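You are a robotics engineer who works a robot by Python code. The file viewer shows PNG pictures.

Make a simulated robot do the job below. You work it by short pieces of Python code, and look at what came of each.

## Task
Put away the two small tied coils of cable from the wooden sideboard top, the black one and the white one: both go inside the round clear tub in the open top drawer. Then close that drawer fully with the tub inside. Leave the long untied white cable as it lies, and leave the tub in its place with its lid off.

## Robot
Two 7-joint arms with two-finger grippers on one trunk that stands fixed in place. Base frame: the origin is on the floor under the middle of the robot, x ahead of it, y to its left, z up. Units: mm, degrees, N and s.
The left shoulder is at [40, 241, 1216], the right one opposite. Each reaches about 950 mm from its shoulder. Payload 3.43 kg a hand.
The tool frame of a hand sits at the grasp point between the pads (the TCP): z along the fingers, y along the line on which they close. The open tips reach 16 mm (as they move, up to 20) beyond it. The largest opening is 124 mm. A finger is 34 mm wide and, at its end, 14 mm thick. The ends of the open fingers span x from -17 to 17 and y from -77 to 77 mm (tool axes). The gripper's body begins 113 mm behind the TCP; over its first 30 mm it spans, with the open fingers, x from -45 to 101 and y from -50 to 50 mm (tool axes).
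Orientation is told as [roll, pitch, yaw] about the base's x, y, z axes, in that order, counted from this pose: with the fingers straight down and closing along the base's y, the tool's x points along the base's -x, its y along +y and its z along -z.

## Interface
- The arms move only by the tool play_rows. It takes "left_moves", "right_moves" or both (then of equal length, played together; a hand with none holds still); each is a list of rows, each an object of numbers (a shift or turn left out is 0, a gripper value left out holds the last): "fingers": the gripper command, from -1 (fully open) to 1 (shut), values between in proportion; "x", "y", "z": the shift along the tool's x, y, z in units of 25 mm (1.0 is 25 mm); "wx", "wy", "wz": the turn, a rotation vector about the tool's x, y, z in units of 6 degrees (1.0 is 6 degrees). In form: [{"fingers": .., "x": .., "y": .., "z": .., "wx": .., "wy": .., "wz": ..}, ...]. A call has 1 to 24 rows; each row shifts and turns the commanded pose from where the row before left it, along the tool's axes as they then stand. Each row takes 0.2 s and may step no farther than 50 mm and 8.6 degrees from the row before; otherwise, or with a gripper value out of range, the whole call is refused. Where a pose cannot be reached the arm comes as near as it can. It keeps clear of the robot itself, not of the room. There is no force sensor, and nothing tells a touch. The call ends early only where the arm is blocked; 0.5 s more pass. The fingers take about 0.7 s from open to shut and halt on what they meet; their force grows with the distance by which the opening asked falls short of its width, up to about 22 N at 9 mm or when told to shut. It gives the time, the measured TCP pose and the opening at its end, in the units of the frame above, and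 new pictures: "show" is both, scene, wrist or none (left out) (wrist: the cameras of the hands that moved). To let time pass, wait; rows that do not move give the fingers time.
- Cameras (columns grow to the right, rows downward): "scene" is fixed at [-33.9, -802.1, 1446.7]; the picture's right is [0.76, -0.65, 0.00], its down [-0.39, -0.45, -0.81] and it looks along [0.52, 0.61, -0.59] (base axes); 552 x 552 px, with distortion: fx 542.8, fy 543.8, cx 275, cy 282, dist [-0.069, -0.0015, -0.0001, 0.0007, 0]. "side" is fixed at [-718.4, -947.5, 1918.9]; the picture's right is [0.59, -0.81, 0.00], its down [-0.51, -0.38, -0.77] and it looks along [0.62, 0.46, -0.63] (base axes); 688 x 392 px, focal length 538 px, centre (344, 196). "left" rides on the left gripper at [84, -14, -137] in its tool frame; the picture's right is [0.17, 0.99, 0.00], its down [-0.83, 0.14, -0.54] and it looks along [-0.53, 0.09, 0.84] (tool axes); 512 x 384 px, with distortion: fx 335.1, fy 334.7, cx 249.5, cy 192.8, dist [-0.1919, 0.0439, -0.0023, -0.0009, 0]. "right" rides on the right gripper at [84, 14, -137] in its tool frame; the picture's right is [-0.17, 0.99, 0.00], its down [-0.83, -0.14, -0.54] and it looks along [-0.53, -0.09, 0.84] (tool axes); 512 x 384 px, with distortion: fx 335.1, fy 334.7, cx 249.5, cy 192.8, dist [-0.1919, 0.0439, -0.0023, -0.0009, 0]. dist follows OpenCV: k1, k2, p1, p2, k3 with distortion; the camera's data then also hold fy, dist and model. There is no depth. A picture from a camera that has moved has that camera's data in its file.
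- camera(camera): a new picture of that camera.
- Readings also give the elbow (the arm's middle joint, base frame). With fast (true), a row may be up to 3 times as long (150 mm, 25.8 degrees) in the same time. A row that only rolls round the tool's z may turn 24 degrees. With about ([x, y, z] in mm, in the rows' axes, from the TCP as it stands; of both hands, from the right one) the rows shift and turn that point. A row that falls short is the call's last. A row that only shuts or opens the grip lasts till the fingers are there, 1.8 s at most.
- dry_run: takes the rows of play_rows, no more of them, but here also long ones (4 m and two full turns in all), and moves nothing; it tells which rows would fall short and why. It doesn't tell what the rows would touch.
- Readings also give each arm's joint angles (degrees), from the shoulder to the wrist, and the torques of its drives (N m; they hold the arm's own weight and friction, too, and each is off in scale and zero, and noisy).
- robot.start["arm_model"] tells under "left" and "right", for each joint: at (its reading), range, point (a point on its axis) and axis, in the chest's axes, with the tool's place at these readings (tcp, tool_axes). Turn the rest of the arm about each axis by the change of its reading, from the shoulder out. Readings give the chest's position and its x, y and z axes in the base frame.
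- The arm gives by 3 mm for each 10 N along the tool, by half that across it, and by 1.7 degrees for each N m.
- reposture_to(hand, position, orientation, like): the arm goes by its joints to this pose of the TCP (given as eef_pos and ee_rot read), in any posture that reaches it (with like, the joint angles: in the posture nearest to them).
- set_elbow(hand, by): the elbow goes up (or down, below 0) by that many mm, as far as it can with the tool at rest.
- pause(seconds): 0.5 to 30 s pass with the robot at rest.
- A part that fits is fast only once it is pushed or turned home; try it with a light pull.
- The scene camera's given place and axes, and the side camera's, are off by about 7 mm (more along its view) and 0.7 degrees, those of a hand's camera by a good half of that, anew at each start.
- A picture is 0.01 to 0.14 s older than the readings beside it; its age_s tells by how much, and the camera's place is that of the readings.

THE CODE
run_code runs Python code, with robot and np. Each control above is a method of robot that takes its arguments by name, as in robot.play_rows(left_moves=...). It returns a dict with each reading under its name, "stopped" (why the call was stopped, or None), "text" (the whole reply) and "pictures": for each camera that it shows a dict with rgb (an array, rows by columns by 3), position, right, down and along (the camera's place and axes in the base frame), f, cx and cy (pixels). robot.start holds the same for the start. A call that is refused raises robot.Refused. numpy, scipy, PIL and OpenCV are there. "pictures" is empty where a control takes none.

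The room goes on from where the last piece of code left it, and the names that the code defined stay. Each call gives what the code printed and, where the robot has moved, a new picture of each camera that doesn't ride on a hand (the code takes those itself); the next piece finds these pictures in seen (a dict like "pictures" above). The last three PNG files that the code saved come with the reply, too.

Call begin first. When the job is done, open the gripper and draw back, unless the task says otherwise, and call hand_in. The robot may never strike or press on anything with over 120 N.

Request:
begin()

```text
The code runs in /workdir/runs/start0.
t: 0.0
left_eef_pos: [490.1, -30.0, 1012.4]
left_ee_rot: [0.1, 0.0, -22.8]
left_grip_width: 123.9
left_joint angles: [96.1, 12.8, -90.8, 92.8, 131.4, -109.9, 92.7]
left_joint torques: [25.04, -1.52, 10.15, -2.55, 0.14, 0.18, 0.19]
left_elbow: [402.2, 290.4, 1256.9]
right_eef_pos: [457.0, -519.7, 1050.1]
right_ee_rot: [-0.1, 0.1, -22.9]
right_grip_width: 124.0
right_joint angles: [89.3, -11.6, 76.6, 98.0, -44.4, -129.6, -16.9]
right_joint torques: [21.07, 0.41, -9.33, -0.12, -0.03, 0.02, 0.15]
right_elbow: [407.8, -197.2, 1215.7]
chest position: [-0.4, -0.2, 1215.6]
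chest axes: [[1.0, 0.0, 0.0], [0.0, 1.0, 0.0], [0.0, 0.0, 1.0]]
at 0 s; pictures: scene, side
```

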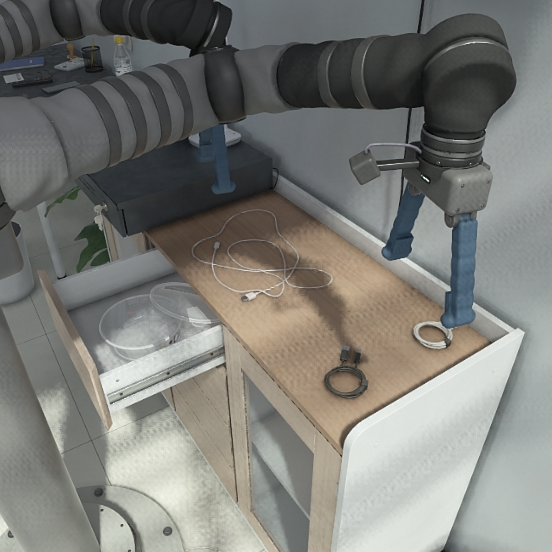

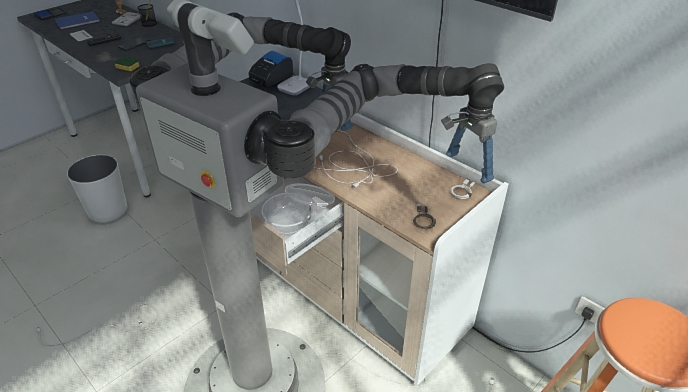

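```python
from PIL import Image
import cv2, json
print(robot.start.keys())
print(robot.start['arm_model'])
P={}
for c in ['left','right','scene','side']:
    r=robot.camera(camera=c)
    P[c]=r['pictures'][c]
    print(c,{k:v for k,v in P[c].items() if k!='rgb'})
def save(img,name,s=1,box=None):
    im=Image.fromarray(img)
    if box: im=im.crop(box)
    im=im.resize((int(im.width*s),int(im.height*s)),Image.LANCZOS); im.save(name)
save(P['left']['rgb'],'l.png',2);save(P['right']['rgb'],'r.png',2);save(P['scene']['rgb'],'s.png',2)
```

```text
dict_keys(['stopped', 'text', 't', 'left_eef_pos', 'left_ee_rot', 'left_grip_width', 'left_joint angles', 'left_joint torques', 'left_elbow', 'right_eef_pos', 'right_ee_rot', 'right_grip_width', 'right_joint angles', 'right_joint torques', 'right_elbow', 'chest position', 'chest axes', 'pictures', 'arm_model'])
{'left': {'at': [96.1, 12.75, -90.75, 92.75, 131.42, -109.89, 92.7], 'range': [[-66.0, 170.0], [-23.0, 147.0], [-147.0, 147.0], [2.0, 144.0], [-164.0, 164.0], [-164.0, 164.0], [-172.0, 172.0]], 'point': [[40.0, 168.3, 0.0], [40.0, 241.2, 0.0], [146.6, 265.5, 11.4], [402.1, 291.6, 38.3], [451.2, 192.2, 42.1], [490.6, -30.6, 43.3], [490.7, -30.6, -11.7]], 'axis': [[0.0, -1.0, 0.0], [-0.1063, 0.0, 0.9943], [-0.9698, -0.2208, -0.1036], [0.1034, 0.0128, -0.9946], [-0.1741, 0.9847, -0.0054], [-0.7822, 0.3724, 0.4995], [-0.0007, 0.0003, 1.0]], 'slides': [False, False, False, False, False, False, False], 'tcp': [490.8, -30.6, -201.7], 'tool_axes': [[-0.9221, 0.3869, -0.0008], [0.3869, 0.9221, 0.0], [0.0007, -0.0003, -1.0]]}, 'right': {'at': [89.29, -11.59, 76.61, 98.01, -44.42, -129.65, -16.93], 'range': [[-66.0, 170.0], [-23.0, 147.0], [-147.0, 147.0], [2.0, 144.0], [-164.0, 164.0], [-164.0, 164.0], [-172.0, 172.0]], 'point': [[40.0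, -168.4, 0.0], [40.0, -241.3, 0.0], [147.6, -219.2, -1.3], [405.0, -197.5, 2.7], [442.5, -298.8, 27.7], [456.1, -518.7, 79.4], [456.0, -518.7, 24.4]], 'axis': [[0.0, -1.0, 0.0], [-0.0124, 0.0, -0.9999], [0.9795, 0.2009, -0.0121], [0.0345, -0.2268, -0.9733], [0.0599, -0.9717, 0.2285], [-0.5533, -0.6664, -0.4998], [-0.0004, -0.0003, -1.0]], 'slides': [False, False, False, False, False, False, False], 'tcp': [456.0, -518.8, -165.6], 'tool_axes': [[-0.9221, 0.3871, 0.0002], [0.3871, 0.9221, -0.0004], [-0.0004, -0.0003, -1.0]]}}
left {'position': array([ 408.8,  -10.6, 1150.5]), 'right': array([2.282e-01, 9.736e-01, 3.000e-04]), 'down': array([ 0.8204, -0.1925,  0.5383]), 'along': array([ 0.5241, -0.1226, -0.8428]), 'f': 335.1, 'cx': 249.5, 'cy': 192.8, 'fy': 334.7, 'dist': array([-0.1919,  0.0439, -0.0023, -0.0009,  0.    ]), 'model': 'radial', 'age_s': 0.021}
right {'position': array([ 385. , -473.1, 1187.6]), 'right': array([ 5.345e-01,  8.452e-01, -1.000e-04]), 'down': array([ 0.7122, -0.4503,  0.5385]), 'along': array([ 0.4551, -0.2879, -0.8426]), 'f': 335.1, 'cx': 249.5, 'cy': 192.8, 'fy': 334.7, 'dist': array([-0.1919,  0.0439, -0.0023, -0.0009,  0.    ]), 'model': 'radial', 'age_s': 0.052}
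scene {'position': array([ -33.9, -802.1, 1446.7]), 'right': array([ 0.7597, -0.6503,  0.    ]), 'down': array([-0.3857, -0.4506, -0.8051]), 'along': array([ 0.5235,  0.6116, -0.5932]), 'f': 542.8, 'cx': 275.0, 'cy': 282.0, 'fy': 543.8, 'dist': array([-0.069 , -0.0015, -0.0001,  0.0007,  0.    ]), 'model': 'radial', 'age_s': 0.113}
side {'position': array([-718.4, -947.5, 1918.9]), 'right': array([ 0.593 , -0.8052,  0.    ]), 'down': array([-0.5091, -0.375 , -0.7747]), 'along': array([ 0.6238,  0.4594, -0.6323]), 'f': 538.5, 'cx': 344.0, 'cy': 196.0, 'age_s': 0.101}
at 0 s; pictures: l.png, r.png, s.png
```

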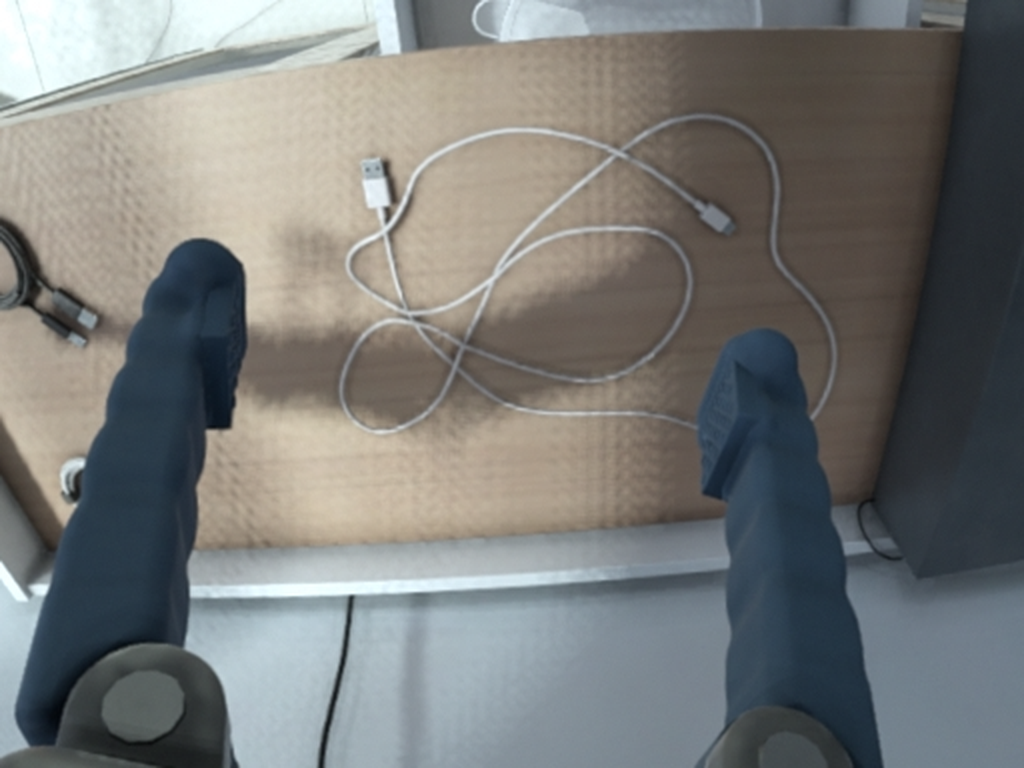

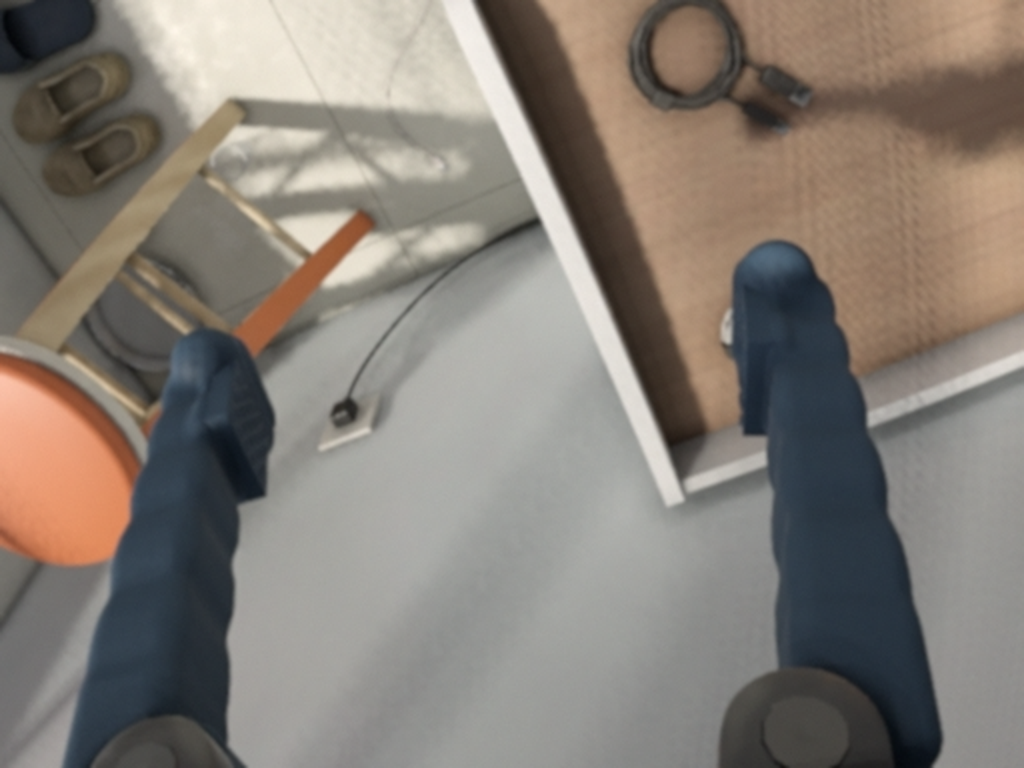

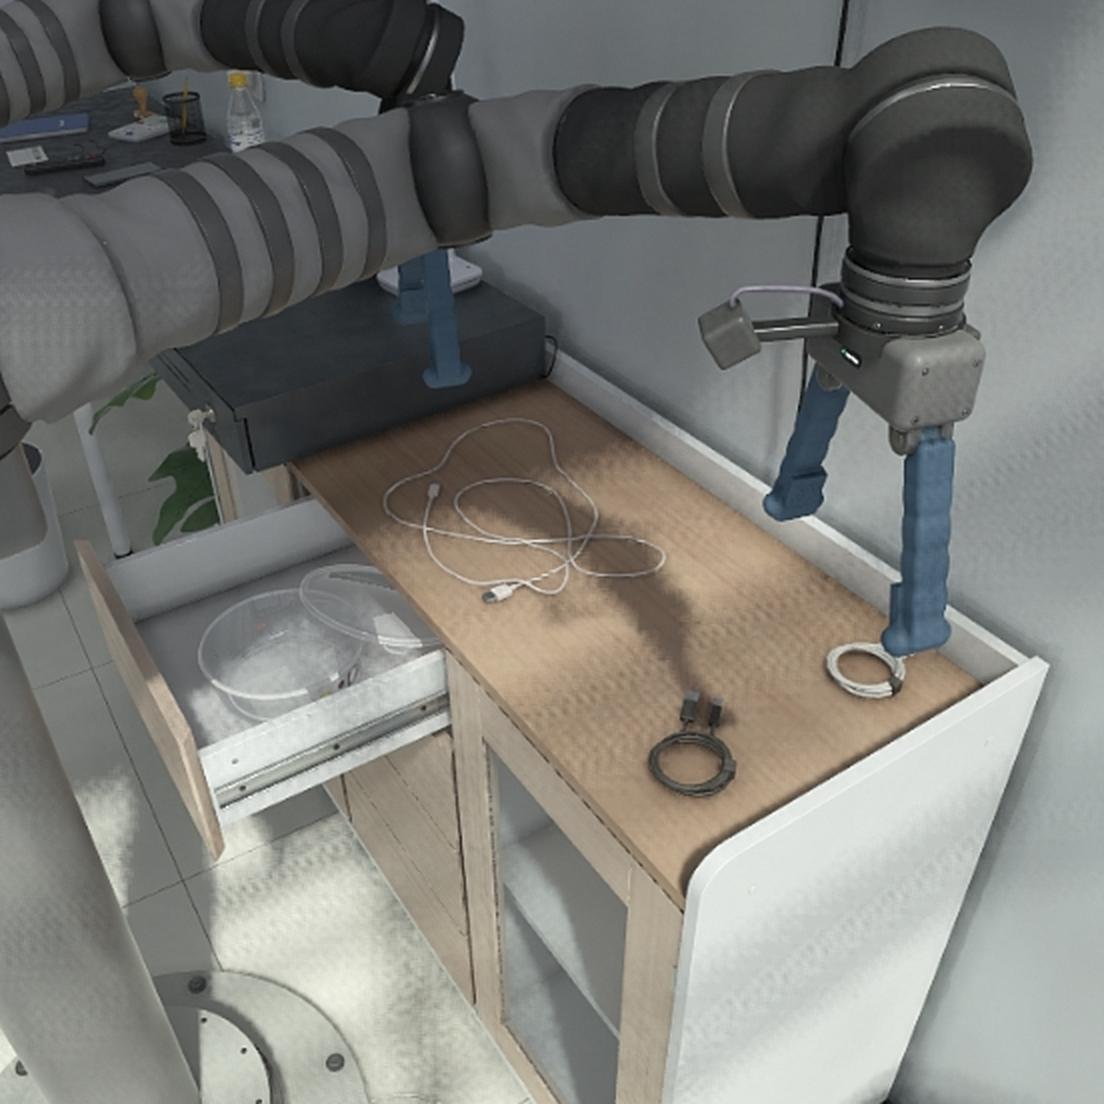

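```python
from scipy.spatial.transform import Rotation as Rot
def K(p): return np.array([[p['f'],0,p['cx']],[0,p.get('fy',p['f']),p['cy']],[0,0,1.]])
def dist(p): return np.array(p.get('dist',np.zeros(5)),float)
def RC(p): return np.array([p['right'],p['down'],p['along']],float)
def ray(p,u,v):
    n=cv2.undistortPointsIter(np.array([[[u,v]]],float),K(p),dist(p),None,None,(cv2.TERM_CRITERIA_COUNT|cv2.TERM_CRITERIA_EPS,100,1e-9))[0,0]
    d=RC(p).T@np.array([n[0],n[1],1]); return np.array(p['position'],float),d/np.linalg.norm(d)
def onz(p,u,v,z):
    o,d=ray(p,u,v); return o+d*(z-o[2])/d[2]
def proj(p,X):
    X=np.atleast_2d(np.array(X,float)); c=(X-p['position'])@RC(p).T
    return cv2.projectPoints(c.reshape(-1,1,3),np.zeros(3),np.zeros(3),K(p),dist(p))[0].reshape(-1,2)
def tri(*obs):
    A=np.zeros((3,3));b=np.zeros(3);R=[]
    for p,u,v in obs:
        o,d=ray(p,u,v);M=np.eye(3)-np.outer(d,d);A+=M;b+=M@o;R.append((o,M))
    X=np.linalg.solve(A,b); return X.round(1),[round(float(np.linalg.norm(M@(X-o))),1) for o,M in R]
S=P['scene'];L=P['left'];Rr=P['right'];Sd=P['side']
print('usb',tri((S,497/2,594/2),(L,375/2,185/2)))
print('mini',tri((S,433/2,491/2),(L,715/2,218/2)))
print('black centre',tri((S,690/2,763/2),(Rr,687/2,52/2),(Sd,425,221)))
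print('blackusb',tri((S,689/2,706/2),(Rr,785/2,85/2),(L,75/2,309/2)))
print('corner',tri((S,1045/2,662/2),(Rr,675/2,503/2),(Sd,507,184)))
save(S['rgb'],'a.png',5,(20,240,250,440))
save(Sd['rgb'],'b.png',6,(230,160,380,280))
save(S['rgb'],'c.png',5,(300,280,500,430))
```

```text
usb (array([ 494.6, -104.3,  765.9]), [2.0, 2.0])
mini (array([554.3,  87.3, 773.2]), [3.8, 3.8])
black centre (array([ 472.8, -394.4,  765.2]), [1.2, 2.3, 1.3])
blackusb (array([ 524.5, -344.3,  758.9]), [3.8, 4.0, 2.1])
corner (array([ 754. , -545.3,  812.4]), [7.2, 2.7, 4.5])
at 0 s; pictures: a.png, b.png, c.png
```

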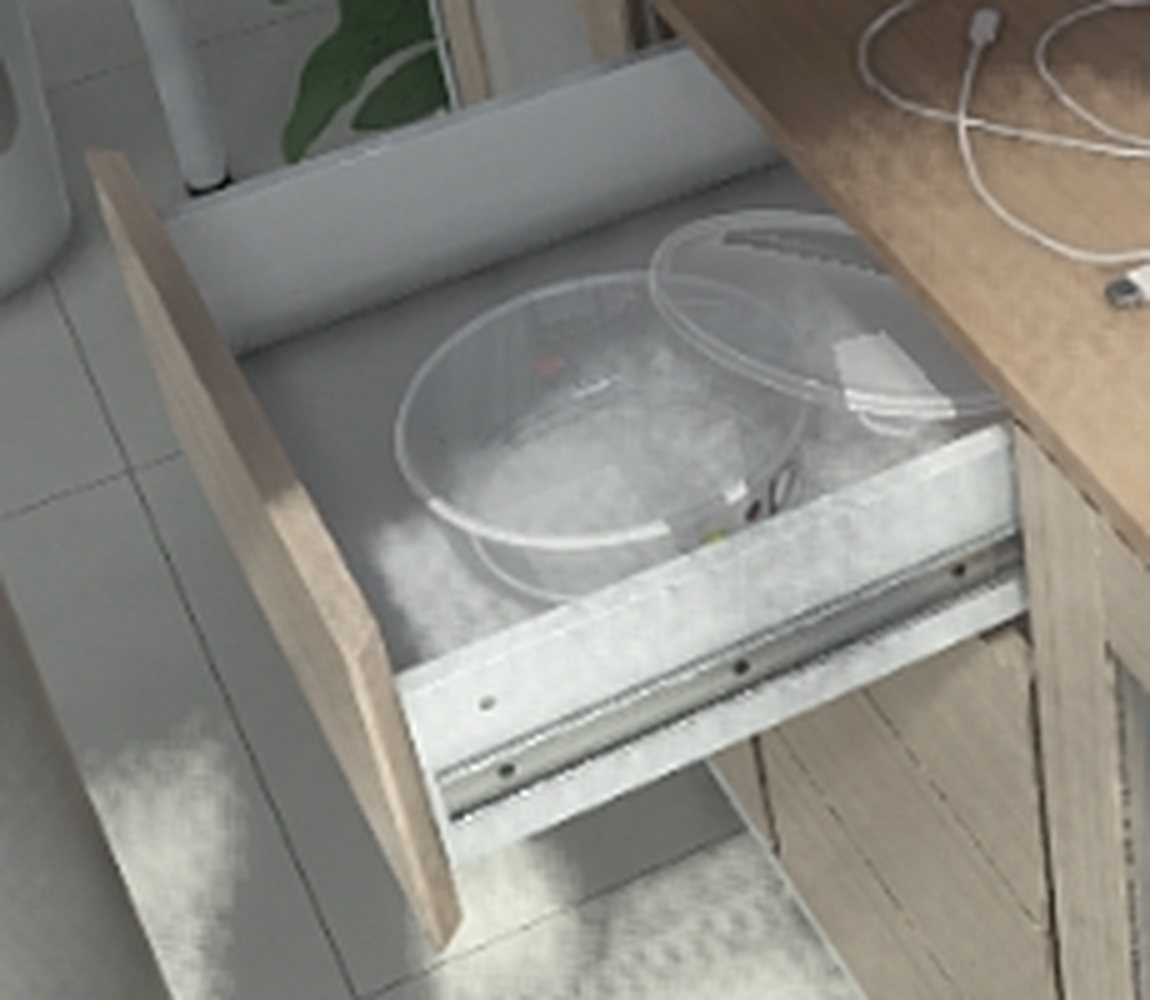

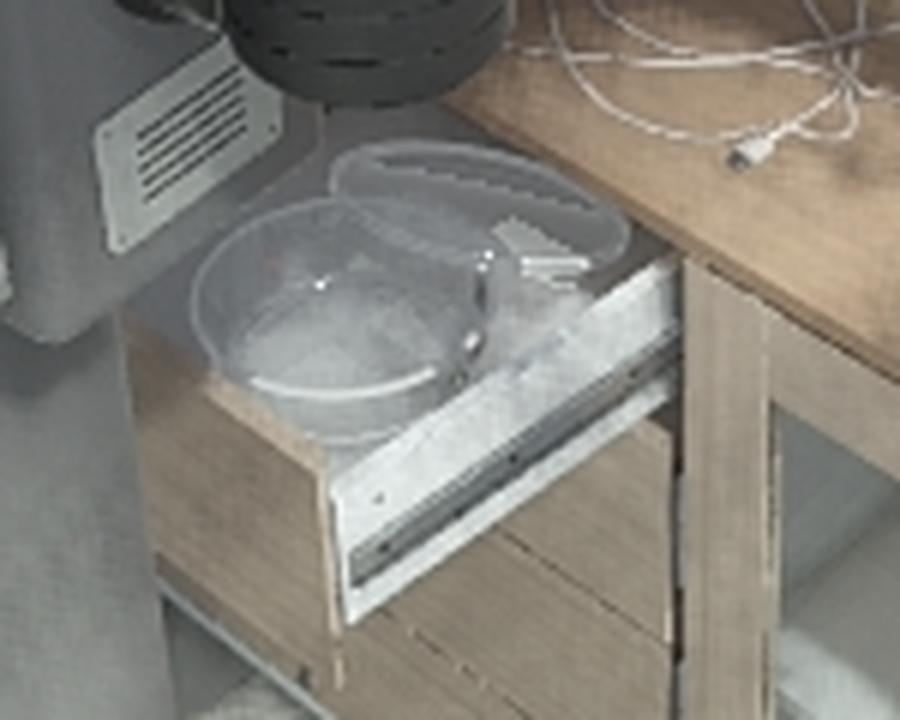

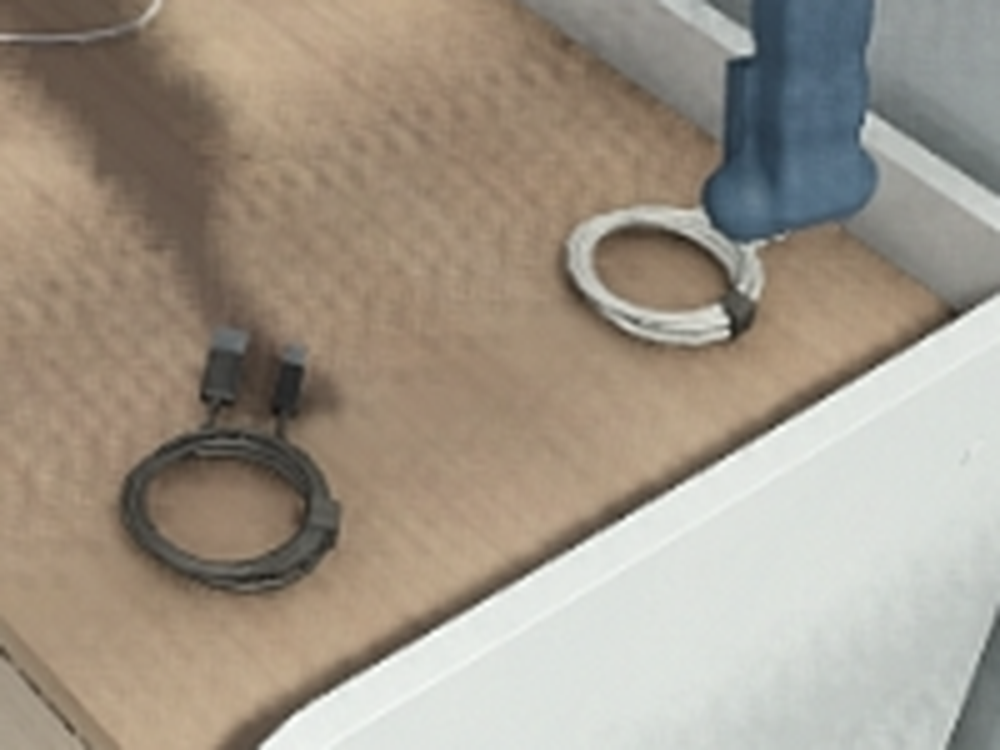

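```python
def sa(u,v): return (S,20+u/5-.4,240+v/5-.4)
def sb(u,v): return (Sd,230+u/6-.4,160+v/6-.4)
print('front top near',tri(sa(365,640),sb(322,470)))
print('front bottom near',tri(sa(442,950),sb(338,688)))
print('side top at cab',tri(sa(1005,425),sb(680,258)))
print('side top at front',tri(sa(398,682),sb(333,480)))
print('hole',tri(sa(487,704),sb(379,498)))
print('tub centre',tri(sa(600,410),sb(340,297)))
for z in [700,720,740]:
    print(z,[onz(*sa(u,v),z).round() for u,v in [(398,440),(560,546),(805,400),(640,274)]])
print('front far',onz(*sa(100,152),740))
for u,v in [(290,462),(545,378),(447,648),(683,905),(978,688),(865,670),(690,763)]:
    print(u,v,onz(S,u/2,v/2,760).round())
for u,v in [(0,125),(380,55),(962,30),(875,497),(200,550)]:
    print(u,v,onz(L,u/2,v/2,760).round())
```

```text
front top near (array([165.7, -56.6, 737.5]), [1.9, 1.9])
front bottom near (array([161. , -57.8, 569.8]), [0.8, 0.8])
side top at cab (array([ 419. , -105.4,  734.2]), [0.3, 0.3])
side top at front (array([174.1, -56.8, 717.2]), [3.0, 3.0])
hole (array([202.7, -61.5, 687. ]), [0.9, 0.9])
tub centre (array([327.4,  76.8, 674.9]), [0.8, 0.8])
700 [array([240.,  85., 700.]), array([261., -16., 700.]), array([385.,  -4., 700.]), array([376., 119., 700.])]
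720 [array([233.,  62., 720.]), array([253., -38., 720.]), array([374., -25., 720.]), array([365.,  94., 720.])]
740 [array([225.,  38., 740.]), array([245., -59., 740.]), array([363., -47., 740.]), array([354.,  70., 740.])]
front far [209.19191993 313.2548515  740.        ]
290 462 [466. 274. 760.]
545 378 [850. 241. 760.]
447 648 [ 408. -133.  760.]
683 905 [ 367. -487.  760.]
978 688 [ 749. -501.  760.]
865 670 [ 689. -416.  760.]
690 763 [ 477. -390.  760.]
0 125 [ 394. -326.  760.]
380 55 [428. -82. 760.]
962 30 [475. 252. 760.]
875 497 [833. 215. 760.]
200 550 [ 759. -361.  760.]
at 0 s; pictures: none, as the robot has not moved
```

```python
R0=np.diag([-1.,1,-1])
def Rm(rpy): return Rot.from_euler('xyz',rpy,degrees=True).as_matrix()@R0
def rpy(R): return Rot.from_matrix(R@R0.T).as_euler('xyz',degrees=True)
ST=dict(robot.start)
def upd(r):
    for k,v in r.items():
        if k not in('pictures',): ST[k]=v
    return r
def pose(h): return np.array(ST[h+'_eef_pos'],float),Rm(ST[h+'_ee_rot'])
def mkrows(p0,Ra,p1,Rb,step=30,astep=6,fingers=None):
    rv=Rot.from_matrix(Ra.T@Rb).as_rotvec()
    n=int(max(1,np.ceil(np.linalg.norm(p1-p0)/step),np.ceil(np.degrees(np.linalg.norm(rv))/astep)))
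    rows=[];R=Ra.copy();dR=Rot.from_rotvec(rv/n).as_matrix();w=np.degrees(rv/n)/6
    for i in range(n):
        d=R.T@(p1-p0)/n/25
        row=dict(x=float(d[0]),y=float(d[1]),z=float(d[2]),wx=float(w[0]),wy=float(w[1]),wz=float(w[2]))
        if fingers is not None: row['fingers']=fingers
        rows.append(row);R=R@dR
    return rows
def plan(h,wps,step=30,astep=6,start=None):
    p,R=start or pose(h);rows=[]
    for q,o in wps:
        q=p if q is None else np.array(q,float)
        Rb=R if o is None else (np.array(o) if np.ndim(o)==2 else Rm(o))
        rows+=mkrows(p,R,q,Rb,step,astep);p,R=q,Rb
    return rows
def dry(h,wps,step=150,astep=25):
    r=robot.dry_run(**{h+'_moves':plan(h,wps,step,astep)});print(r['text']);return r
def rep(h):
    print(h,'t',ST.get('t'),'pos',ST[h+'_eef_pos'],'rot',ST[h+'_ee_rot'],'w',ST[h+'_grip_width'],'\n  q',ST[h+'_joint angles'],'elbow',ST[h+'_elbow'],'\n  tq',ST[h+'_joint torques'])
def go(h,wps,step=30,astep=6,quiet=False):
    rows=plan(h,wps,step,astep)
    for i in range(0,len(rows),24):
        r=upd(robot.play_rows(**{h+'_moves':rows[i:i+24]}))
        if r['stopped']:
            print('STOPPED',r['stopped'],r['text']);break
    if not quiet: rep(h)
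    return r
def grip(h,f,n=1):
    r=upd(robot.play_rows(**{h+'_moves':[{'fingers':f}]*n}));rep(h);return r
def cam(c):
    r=upd(robot.camera(camera=c));return r['pictures'][c]
dry('left',[((400,120,1000),(0,0,-60)),((330,150,900),(0,0,-98))])
```

```text
every row is in reach
at 0 s; pictures: scene, side
```

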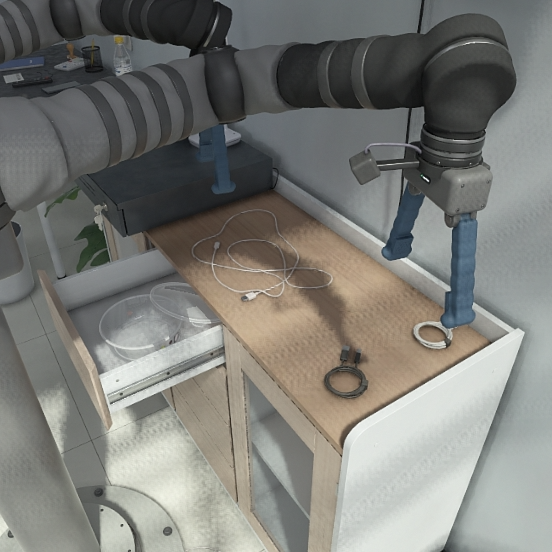

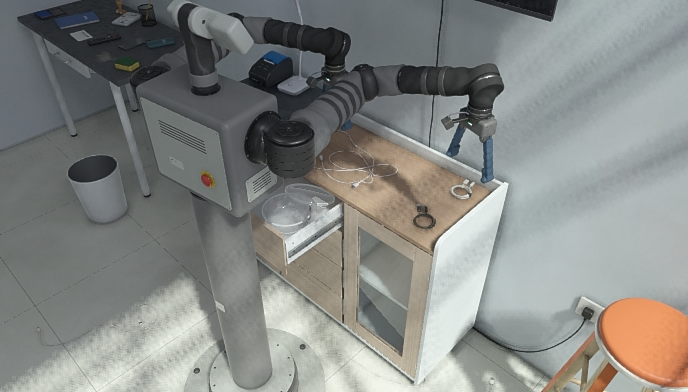

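```python
go('left',[((400,120,1000),(0,0,-60)),((330,150,900),(0,0,-98))])
L1=cam('left');save(L1['rgb'],'l.png',2)
```

```text
left t 3.5 pos [330.3, 149.1, 902.1] rot [-0.1, -0.2, -98.0] w 123.9 
  q [69.4, 45.8, -82.4, 137.6, 114.2, -117.1, 31.4] elbow [301.2, 485.3, 1124.0] 
  tq [16.85, 0.62, 7.55, 0.37, -0.04, 0.15, 0.05]
at 3 s; pictures: scene, side, l.png
```

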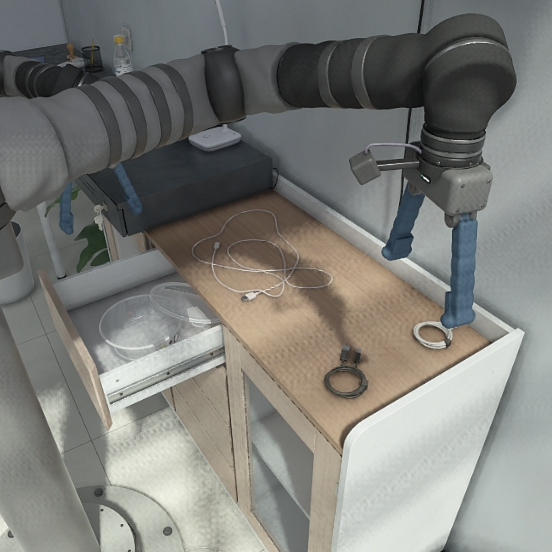

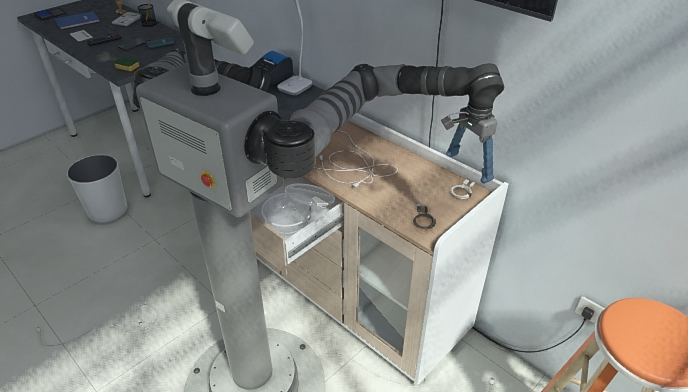

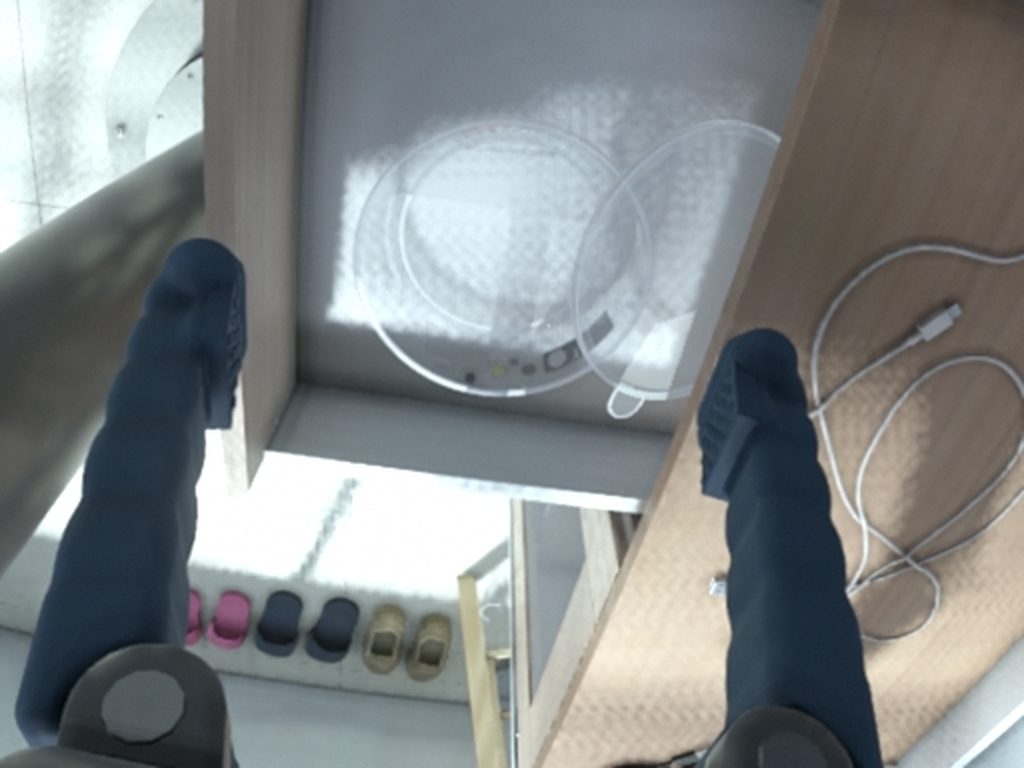

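```python
from scipy.optimize import least_squares
def sl(u,v,p=None): return (p or L1,u/2-.25,v/2-.25)
rim=[sl(*x) for x in [(355,260),(375,185),(430,138),(500,121),(570,135),(625,180),(652,260),(640,315),(580,375),(505,395),(430,376),(378,325)]]+[sa(*x) for x in [(398,440),(440,505),(560,546),(650,535),(805,400),(640,274),(520,300),(440,360)]]+[sb(*x) for x in [(194,305),(250,378),(340,393),(430,372),(487,290),(340,198),(250,222)]]
lid=[sl(*x) for x in [(574,290),(590,220),(640,162),(720,122),(775,135),(585,355),(620,388),(660,398),(690,393)]]+[sa(*x) for x in [(650,275),(690,225),(760,211),(830,220),(700,350),(800,395),(900,412),(980,410)]]+[sb(*x) for x in [(330,180),(360,146),(420,140),(520,160),(600,195),(630,235),(590,265),(480,255),(380,225)]]
def fitc(obs,x0,flat=True):
    rays=[ray(*o) for o in obs]
    def res(x):
        c=x[:3];r=x[3];n=np.array([0,0,1.]) if flat else np.array([x[4],x[5],1.]);n=n/np.linalg.norm(n)
        return [np.linalg.norm(o+d*((c-o)@n)/(d@n)-c)-r for o,d in rays]
    s=least_squares(res,x0);print(s.x.round(2),np.round(s.fun,1));return s.x
tub=fitc(rim,[320,70,680,80]);lidf=fitc(lid,[440,50,680,80,0.3,0],False)
print('floor corner',onz(*sl(298,382),620),onz(*sa(238,357),620))
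print('side top front',tri(sl(266,452),sa(398,682)))
print('side top cab',tri(sl(640,510),sa(1005,425)))
print('front top near',tri(sl(238,490),sa(365,640)))
bot=[sl(*x) for x in [(402,235),(420,180),(480,145),(410,270),(450,315),(490,329),(635,250),(600,300)]]+[sa(*x) for x in [(475,540),(520,585),(560,598)]]
fitc(bot,[320,70,620,70])
```

```text
[333.08  81.11 672.66  88.22] [-1.1 -0.3 -1.6 -2.3 -1.9 -2.  -1.1 -0.1 -1.2 -1.  -1.7 -3.3  2.4  0.7
  3.8  3.7 -0.7  3.8  2.7 -1.5 -1.5 -0.2 -0.3  1.8 -1.9  2.3  2.4]
[ 4.5886e+02  7.9920e+01  6.6139e+02  9.3510e+01  4.1000e-01 -2.0000e-02] [ 0.5  4.1  0.6 -0.9 -3.7 -0.9 -2.9 -2.2 -2.1  0.2 -0.1  2.6 -0.2  5.6
  4.   0.6  1.3  0.1 -1.  -0.2 -2.3  3.   3.4  1.5 -9.1 -1.7]
floor corner [182.51067161 -33.68701452 620.        ] [236.84921332 287.54460168 620.        ]
side top front (array([178.6, -40. , 696.6]), [0.4, 0.4])
side top cab (array([433.7, -78. , 705. ]), [3.1, 3.1])
front top near (array([169.1, -45.5, 729.4]), [0.0, 0.0])
[342.57  79.29 614.97  74.06] [ 2.4  0.3 -7.2  1.8 -1.2 -4.4  5.2 -1.3  4.2  1.3 -1. ]
at 3 s; pictures: none, as the robot has not moved
```

```python
dry('left',[((310,370,930),(0,0,-98))])
dry('right',[((460,-420,980),(0,0,20)),((455,-412,880),(0,0,45))])
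```

```text
every row is in reach
every row is in reach
at 3 s; pictures: scene, side
```

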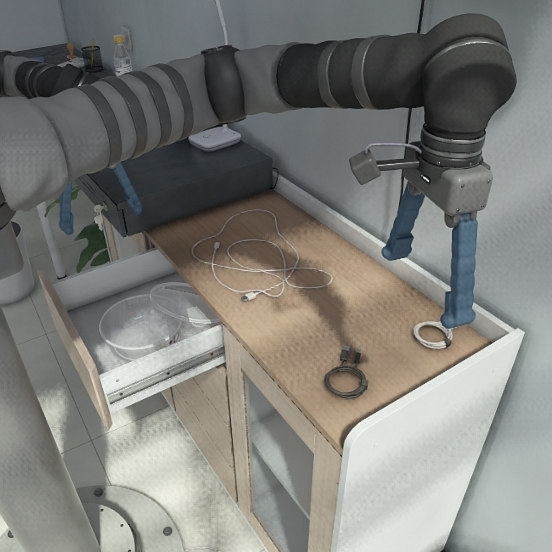

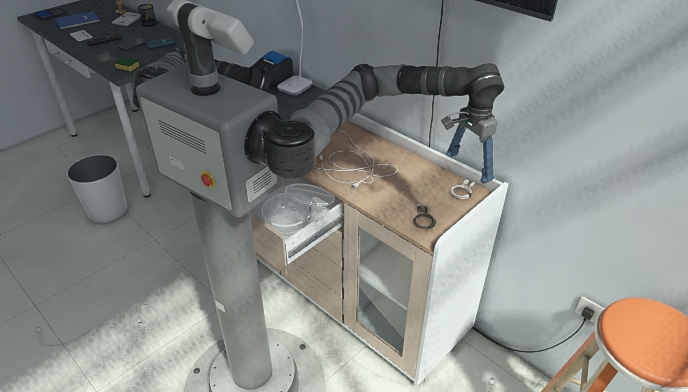

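```python
go('left',[((310,370,930),(0,0,-98))])
L2=cam('left');save(L2['rgb'],'l.png',2)
go('right',[((500,-420,950),(0,0,0))])
R1=cam('right');save(R1['rgb'],'r1.png',2)
go('right',[((455,-412,870),(0,0,45))])
R2=cam('right');save(R2['rgb'],'r2.png',2)
```

```text
left t 5.6 pos [308.5, 369.4, 929.5] rot [0.0, -0.2, -98.0] w 123.9 
  q [60.7, 89.3, -69.3, 139.5, 115.1, -101.8, -15.9] elbow [74.5, 605.5, 1209.5] 
  tq [8.65, 5.57, 8.29, -1.05, 0.03, 0.03, 0.12]
right t 8.6 pos [499.4, -419.0, 950.2] rot [0.1, -0.3, 0.1] w 124.0 
  q [115.4, -17.9, 126.3, 101.6, -91.6, -70.3, -50.9] elbow [367.9, -154.5, 1350.5] 
  tq [20.65, -1.45, -7.65, -4.0, -0.03, -0.11, 0.16]
right t 10.9 pos [454.8, -413.0, 869.3] rot [0.1, -0.1, 44.9] w 124.0 
  q [109.5, -17.2, 131.0, 108.4, -83.4, -60.8, -109.4] elbow [384.2, -156.3, 1317.3] 
  tq [20.51, -1.04, -7.03, -2.13, 0.14, -0.04, 0.12]
at 11 s; pictures: scene, side, l.png, r1.png, r2.png
```

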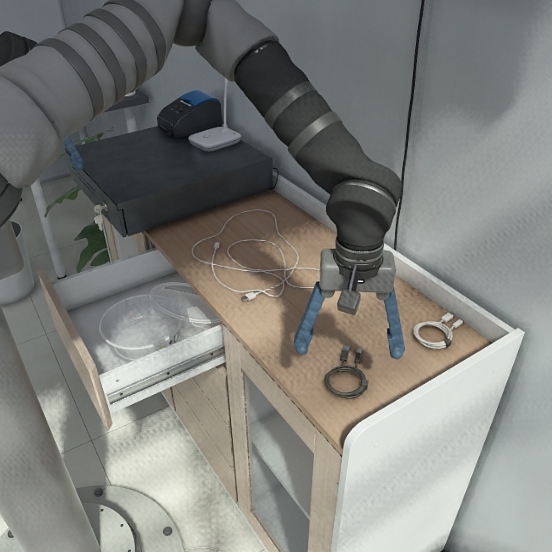

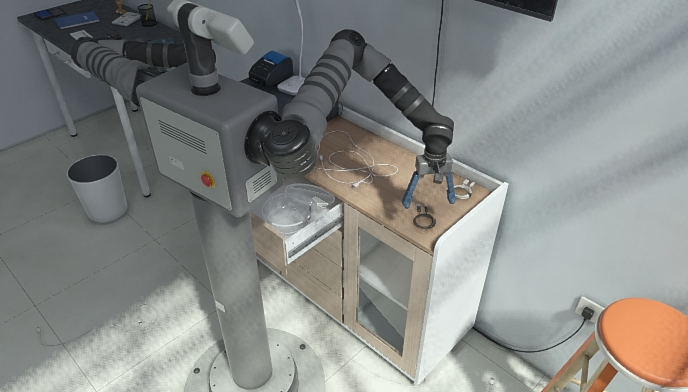

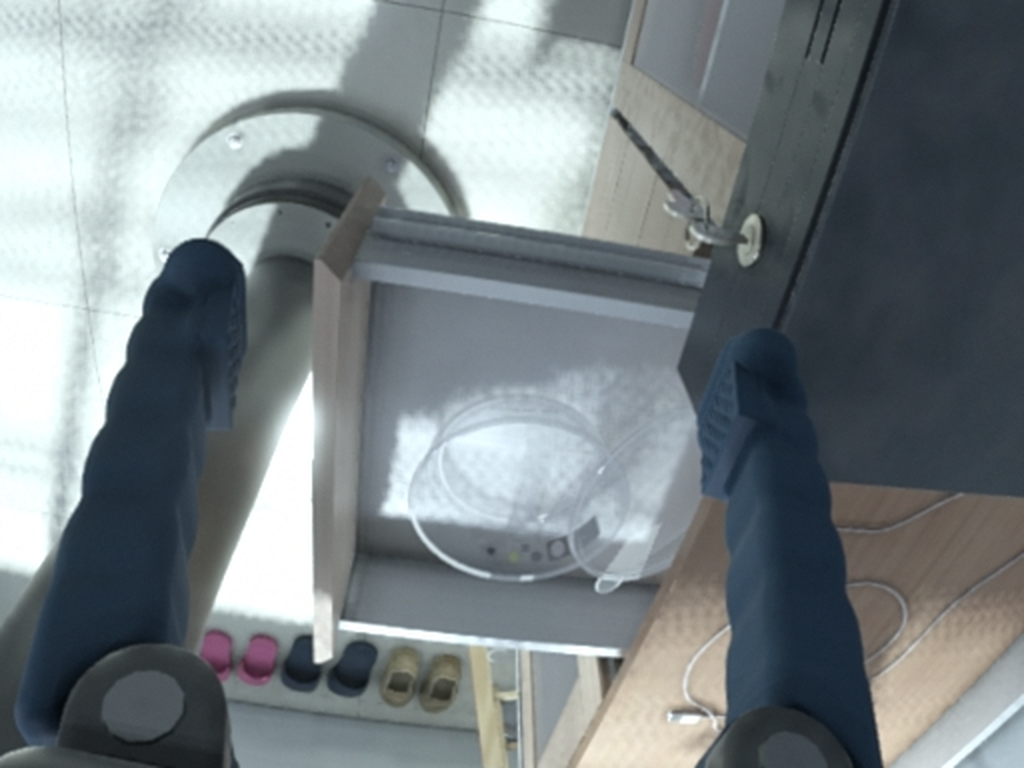

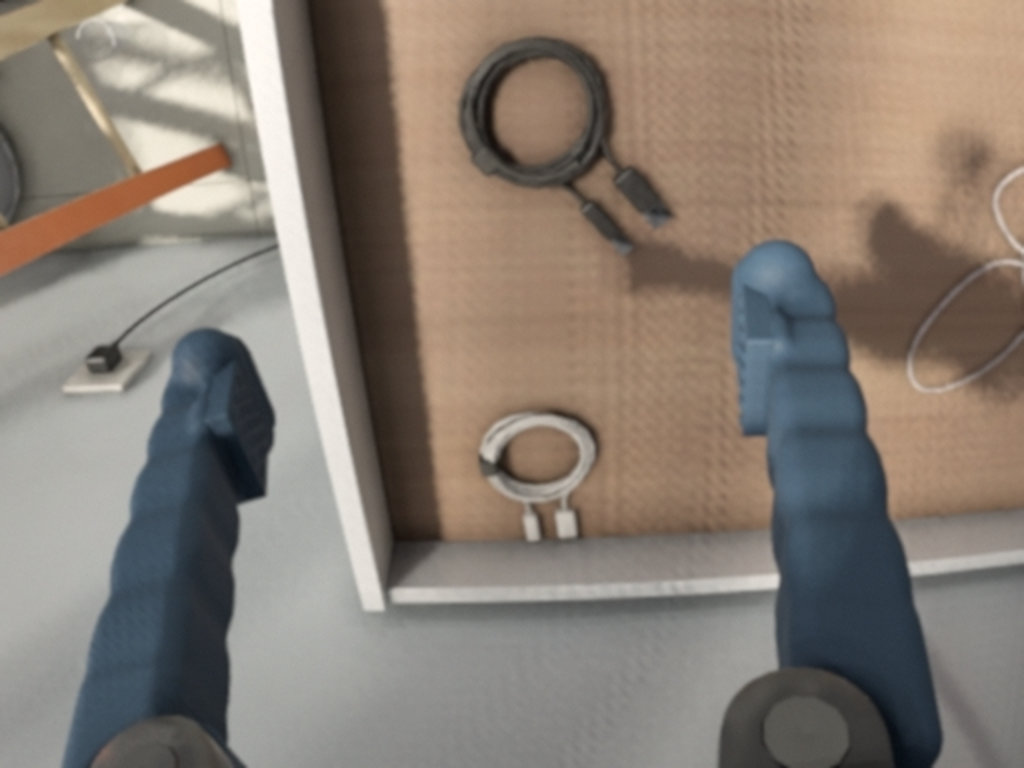

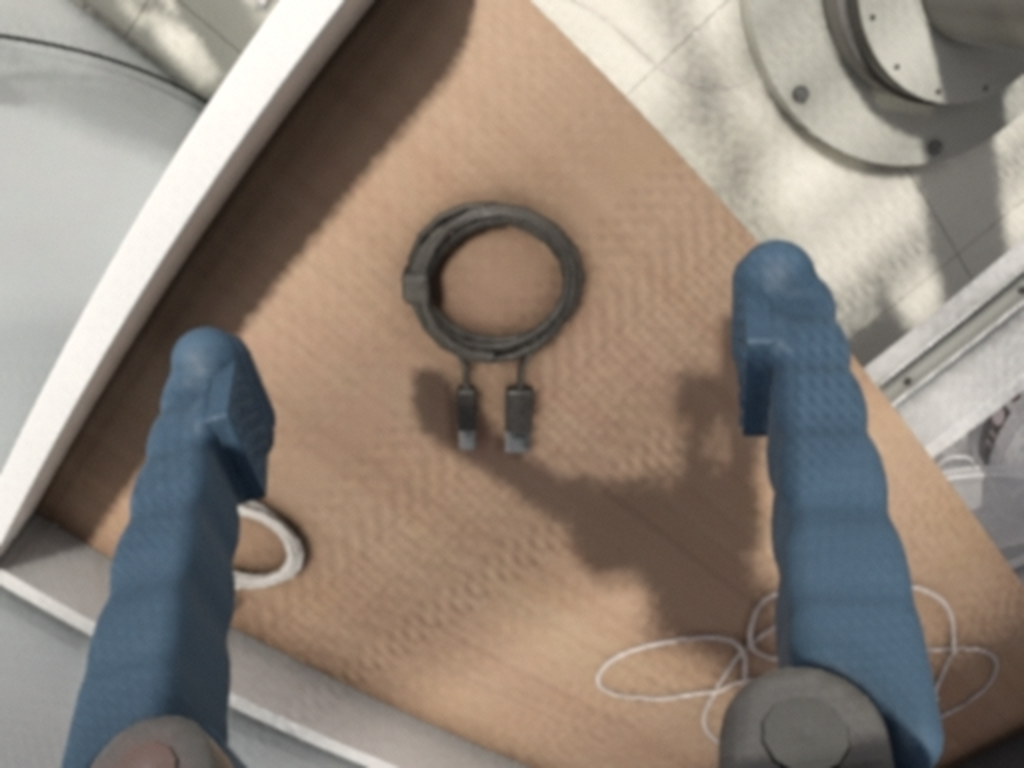

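```python
S=seen['scene']
print('usb tip',tri(sl(660,220,R1),sl(516,446,R2),sl(802,98,Rr)))
print('mini tip',tri(sl(625,247,R1),sl(467,442,R2),sl(781,128,Rr)))
print('centre',tri(sl(535,113,R1),sl(495,281,R2),sl(687,52,Rr)))
print('tie',tri(sl(485,162,R1),sl(415,288,R2),sl(663,100,Rr)))
print('corner',tri(sl(392,541,R1),sl(36,514,R2),sl(668,446,Rr)))
print('corner top',tri(sl(385,610,R1),sl(684,501,Rr)))
for u,v in [(404,285),(585,280),(495,202),(495,362),(467,450),(516,453),(440,285),(563,280)]:
    print(u,v,onz(*sl(u,v,R2),765).round(1))
print('white')
for u,v in [(538,457),(480,460),(597,455),(538,411),(538,503),(532,541),(568,538)]:
    print(u,v,onz(*sl(u,v,R1),765).round(1))
print('white c',tri(sl(538,457,R1),(S,432.5,335)))
print('key',tri(sl(700,235,L2),(S,98,208)))
print('drawer far top',tri(sl(325,262,L2),sa(105,152)))
print('drawer near top',tri(sl(322,660,L2),sl(238,490),sa(365,640)))
print('floor corner',tri(sl(358,553,L2),sl(298,382)))
print('floor corner2',tri(sl(372,283,L2),sa(238,357)))
rim2=[sl(u,v,L2) for u,v in [(409,497),(440,440),(515,417),(580,432),(630,500),(580,567),(510,579),(440,553)]]
fitc(rim[:12]+rim2,[320,70,680,80]);fitc(rim+rim2,[320,70,680,80])
save(S['rgb'],'c.png',5,(300,280,500,430))
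```

```text
usb tip (array([ 539.1, -341.2,  755.6]), [1.0, 1.4, 1.9])
mini tip (array([ 551.2, -360.8,  754.4]), [1.6, 1.6, 2.3])
centre (array([ 476.5, -396.9,  754.9]), [0.6, 1.9, 2.4])
tie (array([ 492.4, -424.2,  767.8]), [1.2, 1.6, 2.1])
corner (array([ 742.4, -534.7,  755.8]), [0.7, 0.5, 0.2])
corner top (array([ 762.3, -539.7,  801.5]), [0.1, 0.1])
404 285 [ 495.4 -429.6  765. ]
585 280 [ 452.6 -372.8  765. ]
495 202 [ 447.5 -419.6  765. ]
495 362 [ 503.5 -380.1  765. ]
467 450 [ 549.  -363.7  765. ]
516 453 [ 537.5 -344.4  765. ]
440 285 [ 487.3 -417.9  765. ]
563 280 [ 457.7 -379.8  765. ]
white
538 457 [ 676.6 -423.5  765. ]
480 460 [ 673.1 -459.2  765. ]
597 455 [ 681.3 -387.3  765. ]
538 411 [ 642.3 -419.   765. ]
538 503 [ 714.8 -428.5  765. ]
532 541 [ 749.3 -437.1  765. ]
568 538 [ 750.7 -412.5  765. ]
white c (array([ 672.6, -423.7,  772.8]), [1.9, 1.9])
key (array([393.3, 365.5, 811.2]), [2.2, 2.2])
drawer far top (array([215.1, 318.7, 734.8]), [2.6, 2.6])
drawer near top (array([168.5, -46.4, 730.8]), [1.9, 1.7, 0.5])
floor corner (array([180.7, -38.2, 612.6]), [0.7, 0.7])
floor corner2 (array([227.2, 262.4, 640. ]), [3.3, 3.3])
[333.95  75.89 660.78  90.09] [ 0.5  1.4 -0.1 -1.1 -1.  -1.4 -0.8  0.2 -0.8 -0.3 -0.6 -1.9  0.5  2.6
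  0.9 -1.2  1.5  3.3  0.4 -1.9]
[333.75  82.67 670.9   88.48] [-0.4 -0.9 -3.1 -4.4 -4.1 -3.8 -1.8  0.2  0.5  1.4  0.7 -1.5  2.4  0.5
  3.3  3.2 -0.9  4.2  3.1 -1.3 -2.2 -1.1 -1.   1.6 -1.4  2.7  2.3  0.6
  4.2  3.   0.3  0.6  0.1 -2.9 -3.9]
at 11 s; pictures: c.png
```

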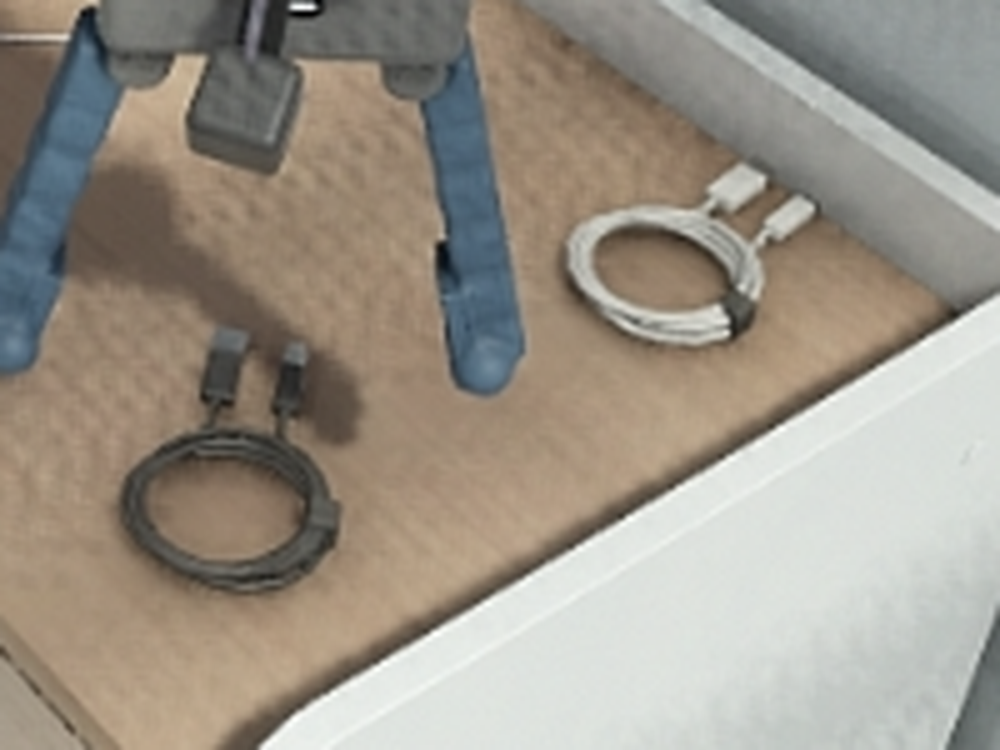

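```python
go('right',[((477,-397,830),(0,0,35))])
ims=[];W={}
for f in [1,0,-0.45]:
    grip('right',f)
    p=cam('right');s=cam('scene');W[f]=p
    c=proj(s,pose('right')[0])[0].astype(int)
    a=np.array(Image.fromarray(s['rgb']).crop((c[0]-64,c[1]-48,c[0]+64,c[1]+48)).resize((512,384),Image.LANCZOS))
    ims.append(np.vstack([p['rgb'],a]))
save(np.hstack(ims),'a.png',1)
save(W[-0.45]['rgb'],'r.png',2);R3=W[-0.45]
save(W[1]['rgb'],'r1.png',4,(130,100,380,330))
```

```text
right t 11.8 pos [478.1, -395.8, 830.8] rot [0.3, 0.2, 35.0] w 124.0 
  q [104.9, -17.5, 133.2, 102.8, -82.7, -58.4, -96.0] elbow [389.8, -154.4, 1288.8] 
  tq [20.86, -0.65, -6.89, -1.92, 0.06, 0.13, 0.14]
right t 13.8 pos [478.0, -395.9, 830.9] rot [0.1, 0.2, 35.2] w 0.0 
  q [105.0, -17.5, 133.2, 103.0, -82.4, -58.3, -96.4] elbow [389.8, -154.4, 1288.8] 
  tq [20.94, -0.83, -7.81, -1.92, -0.01, -0.07, 0.16]
right t 14.8 pos [478.0, -395.9, 830.9] rot [0.1, 0.2, 35.2] w 62.1 
  q [105.0, -17.5, 133.2, 103.0, -82.4, -58.3, -96.4] elbow [389.8, -154.4, 1288.8] 
  tq [21.23, -0.6, -7.46, -1.76, 0.04, -0.01, 0.17]
right t 15.6 pos [478.0, -395.9, 830.9] rot [0.1, 0.2, 35.2] w 90.0 
  q [105.0, -17.5, 133.2, 103.0, -82.4, -58.3, -96.4] elbow [389.8, -154.4, 1288.8] 
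  tq [21.07, -0.84, -7.11, -2.03, -0.04, -0.1, 0.14]
at 16 s; pictures: scene, side, a.png, r.png, r1.png
```

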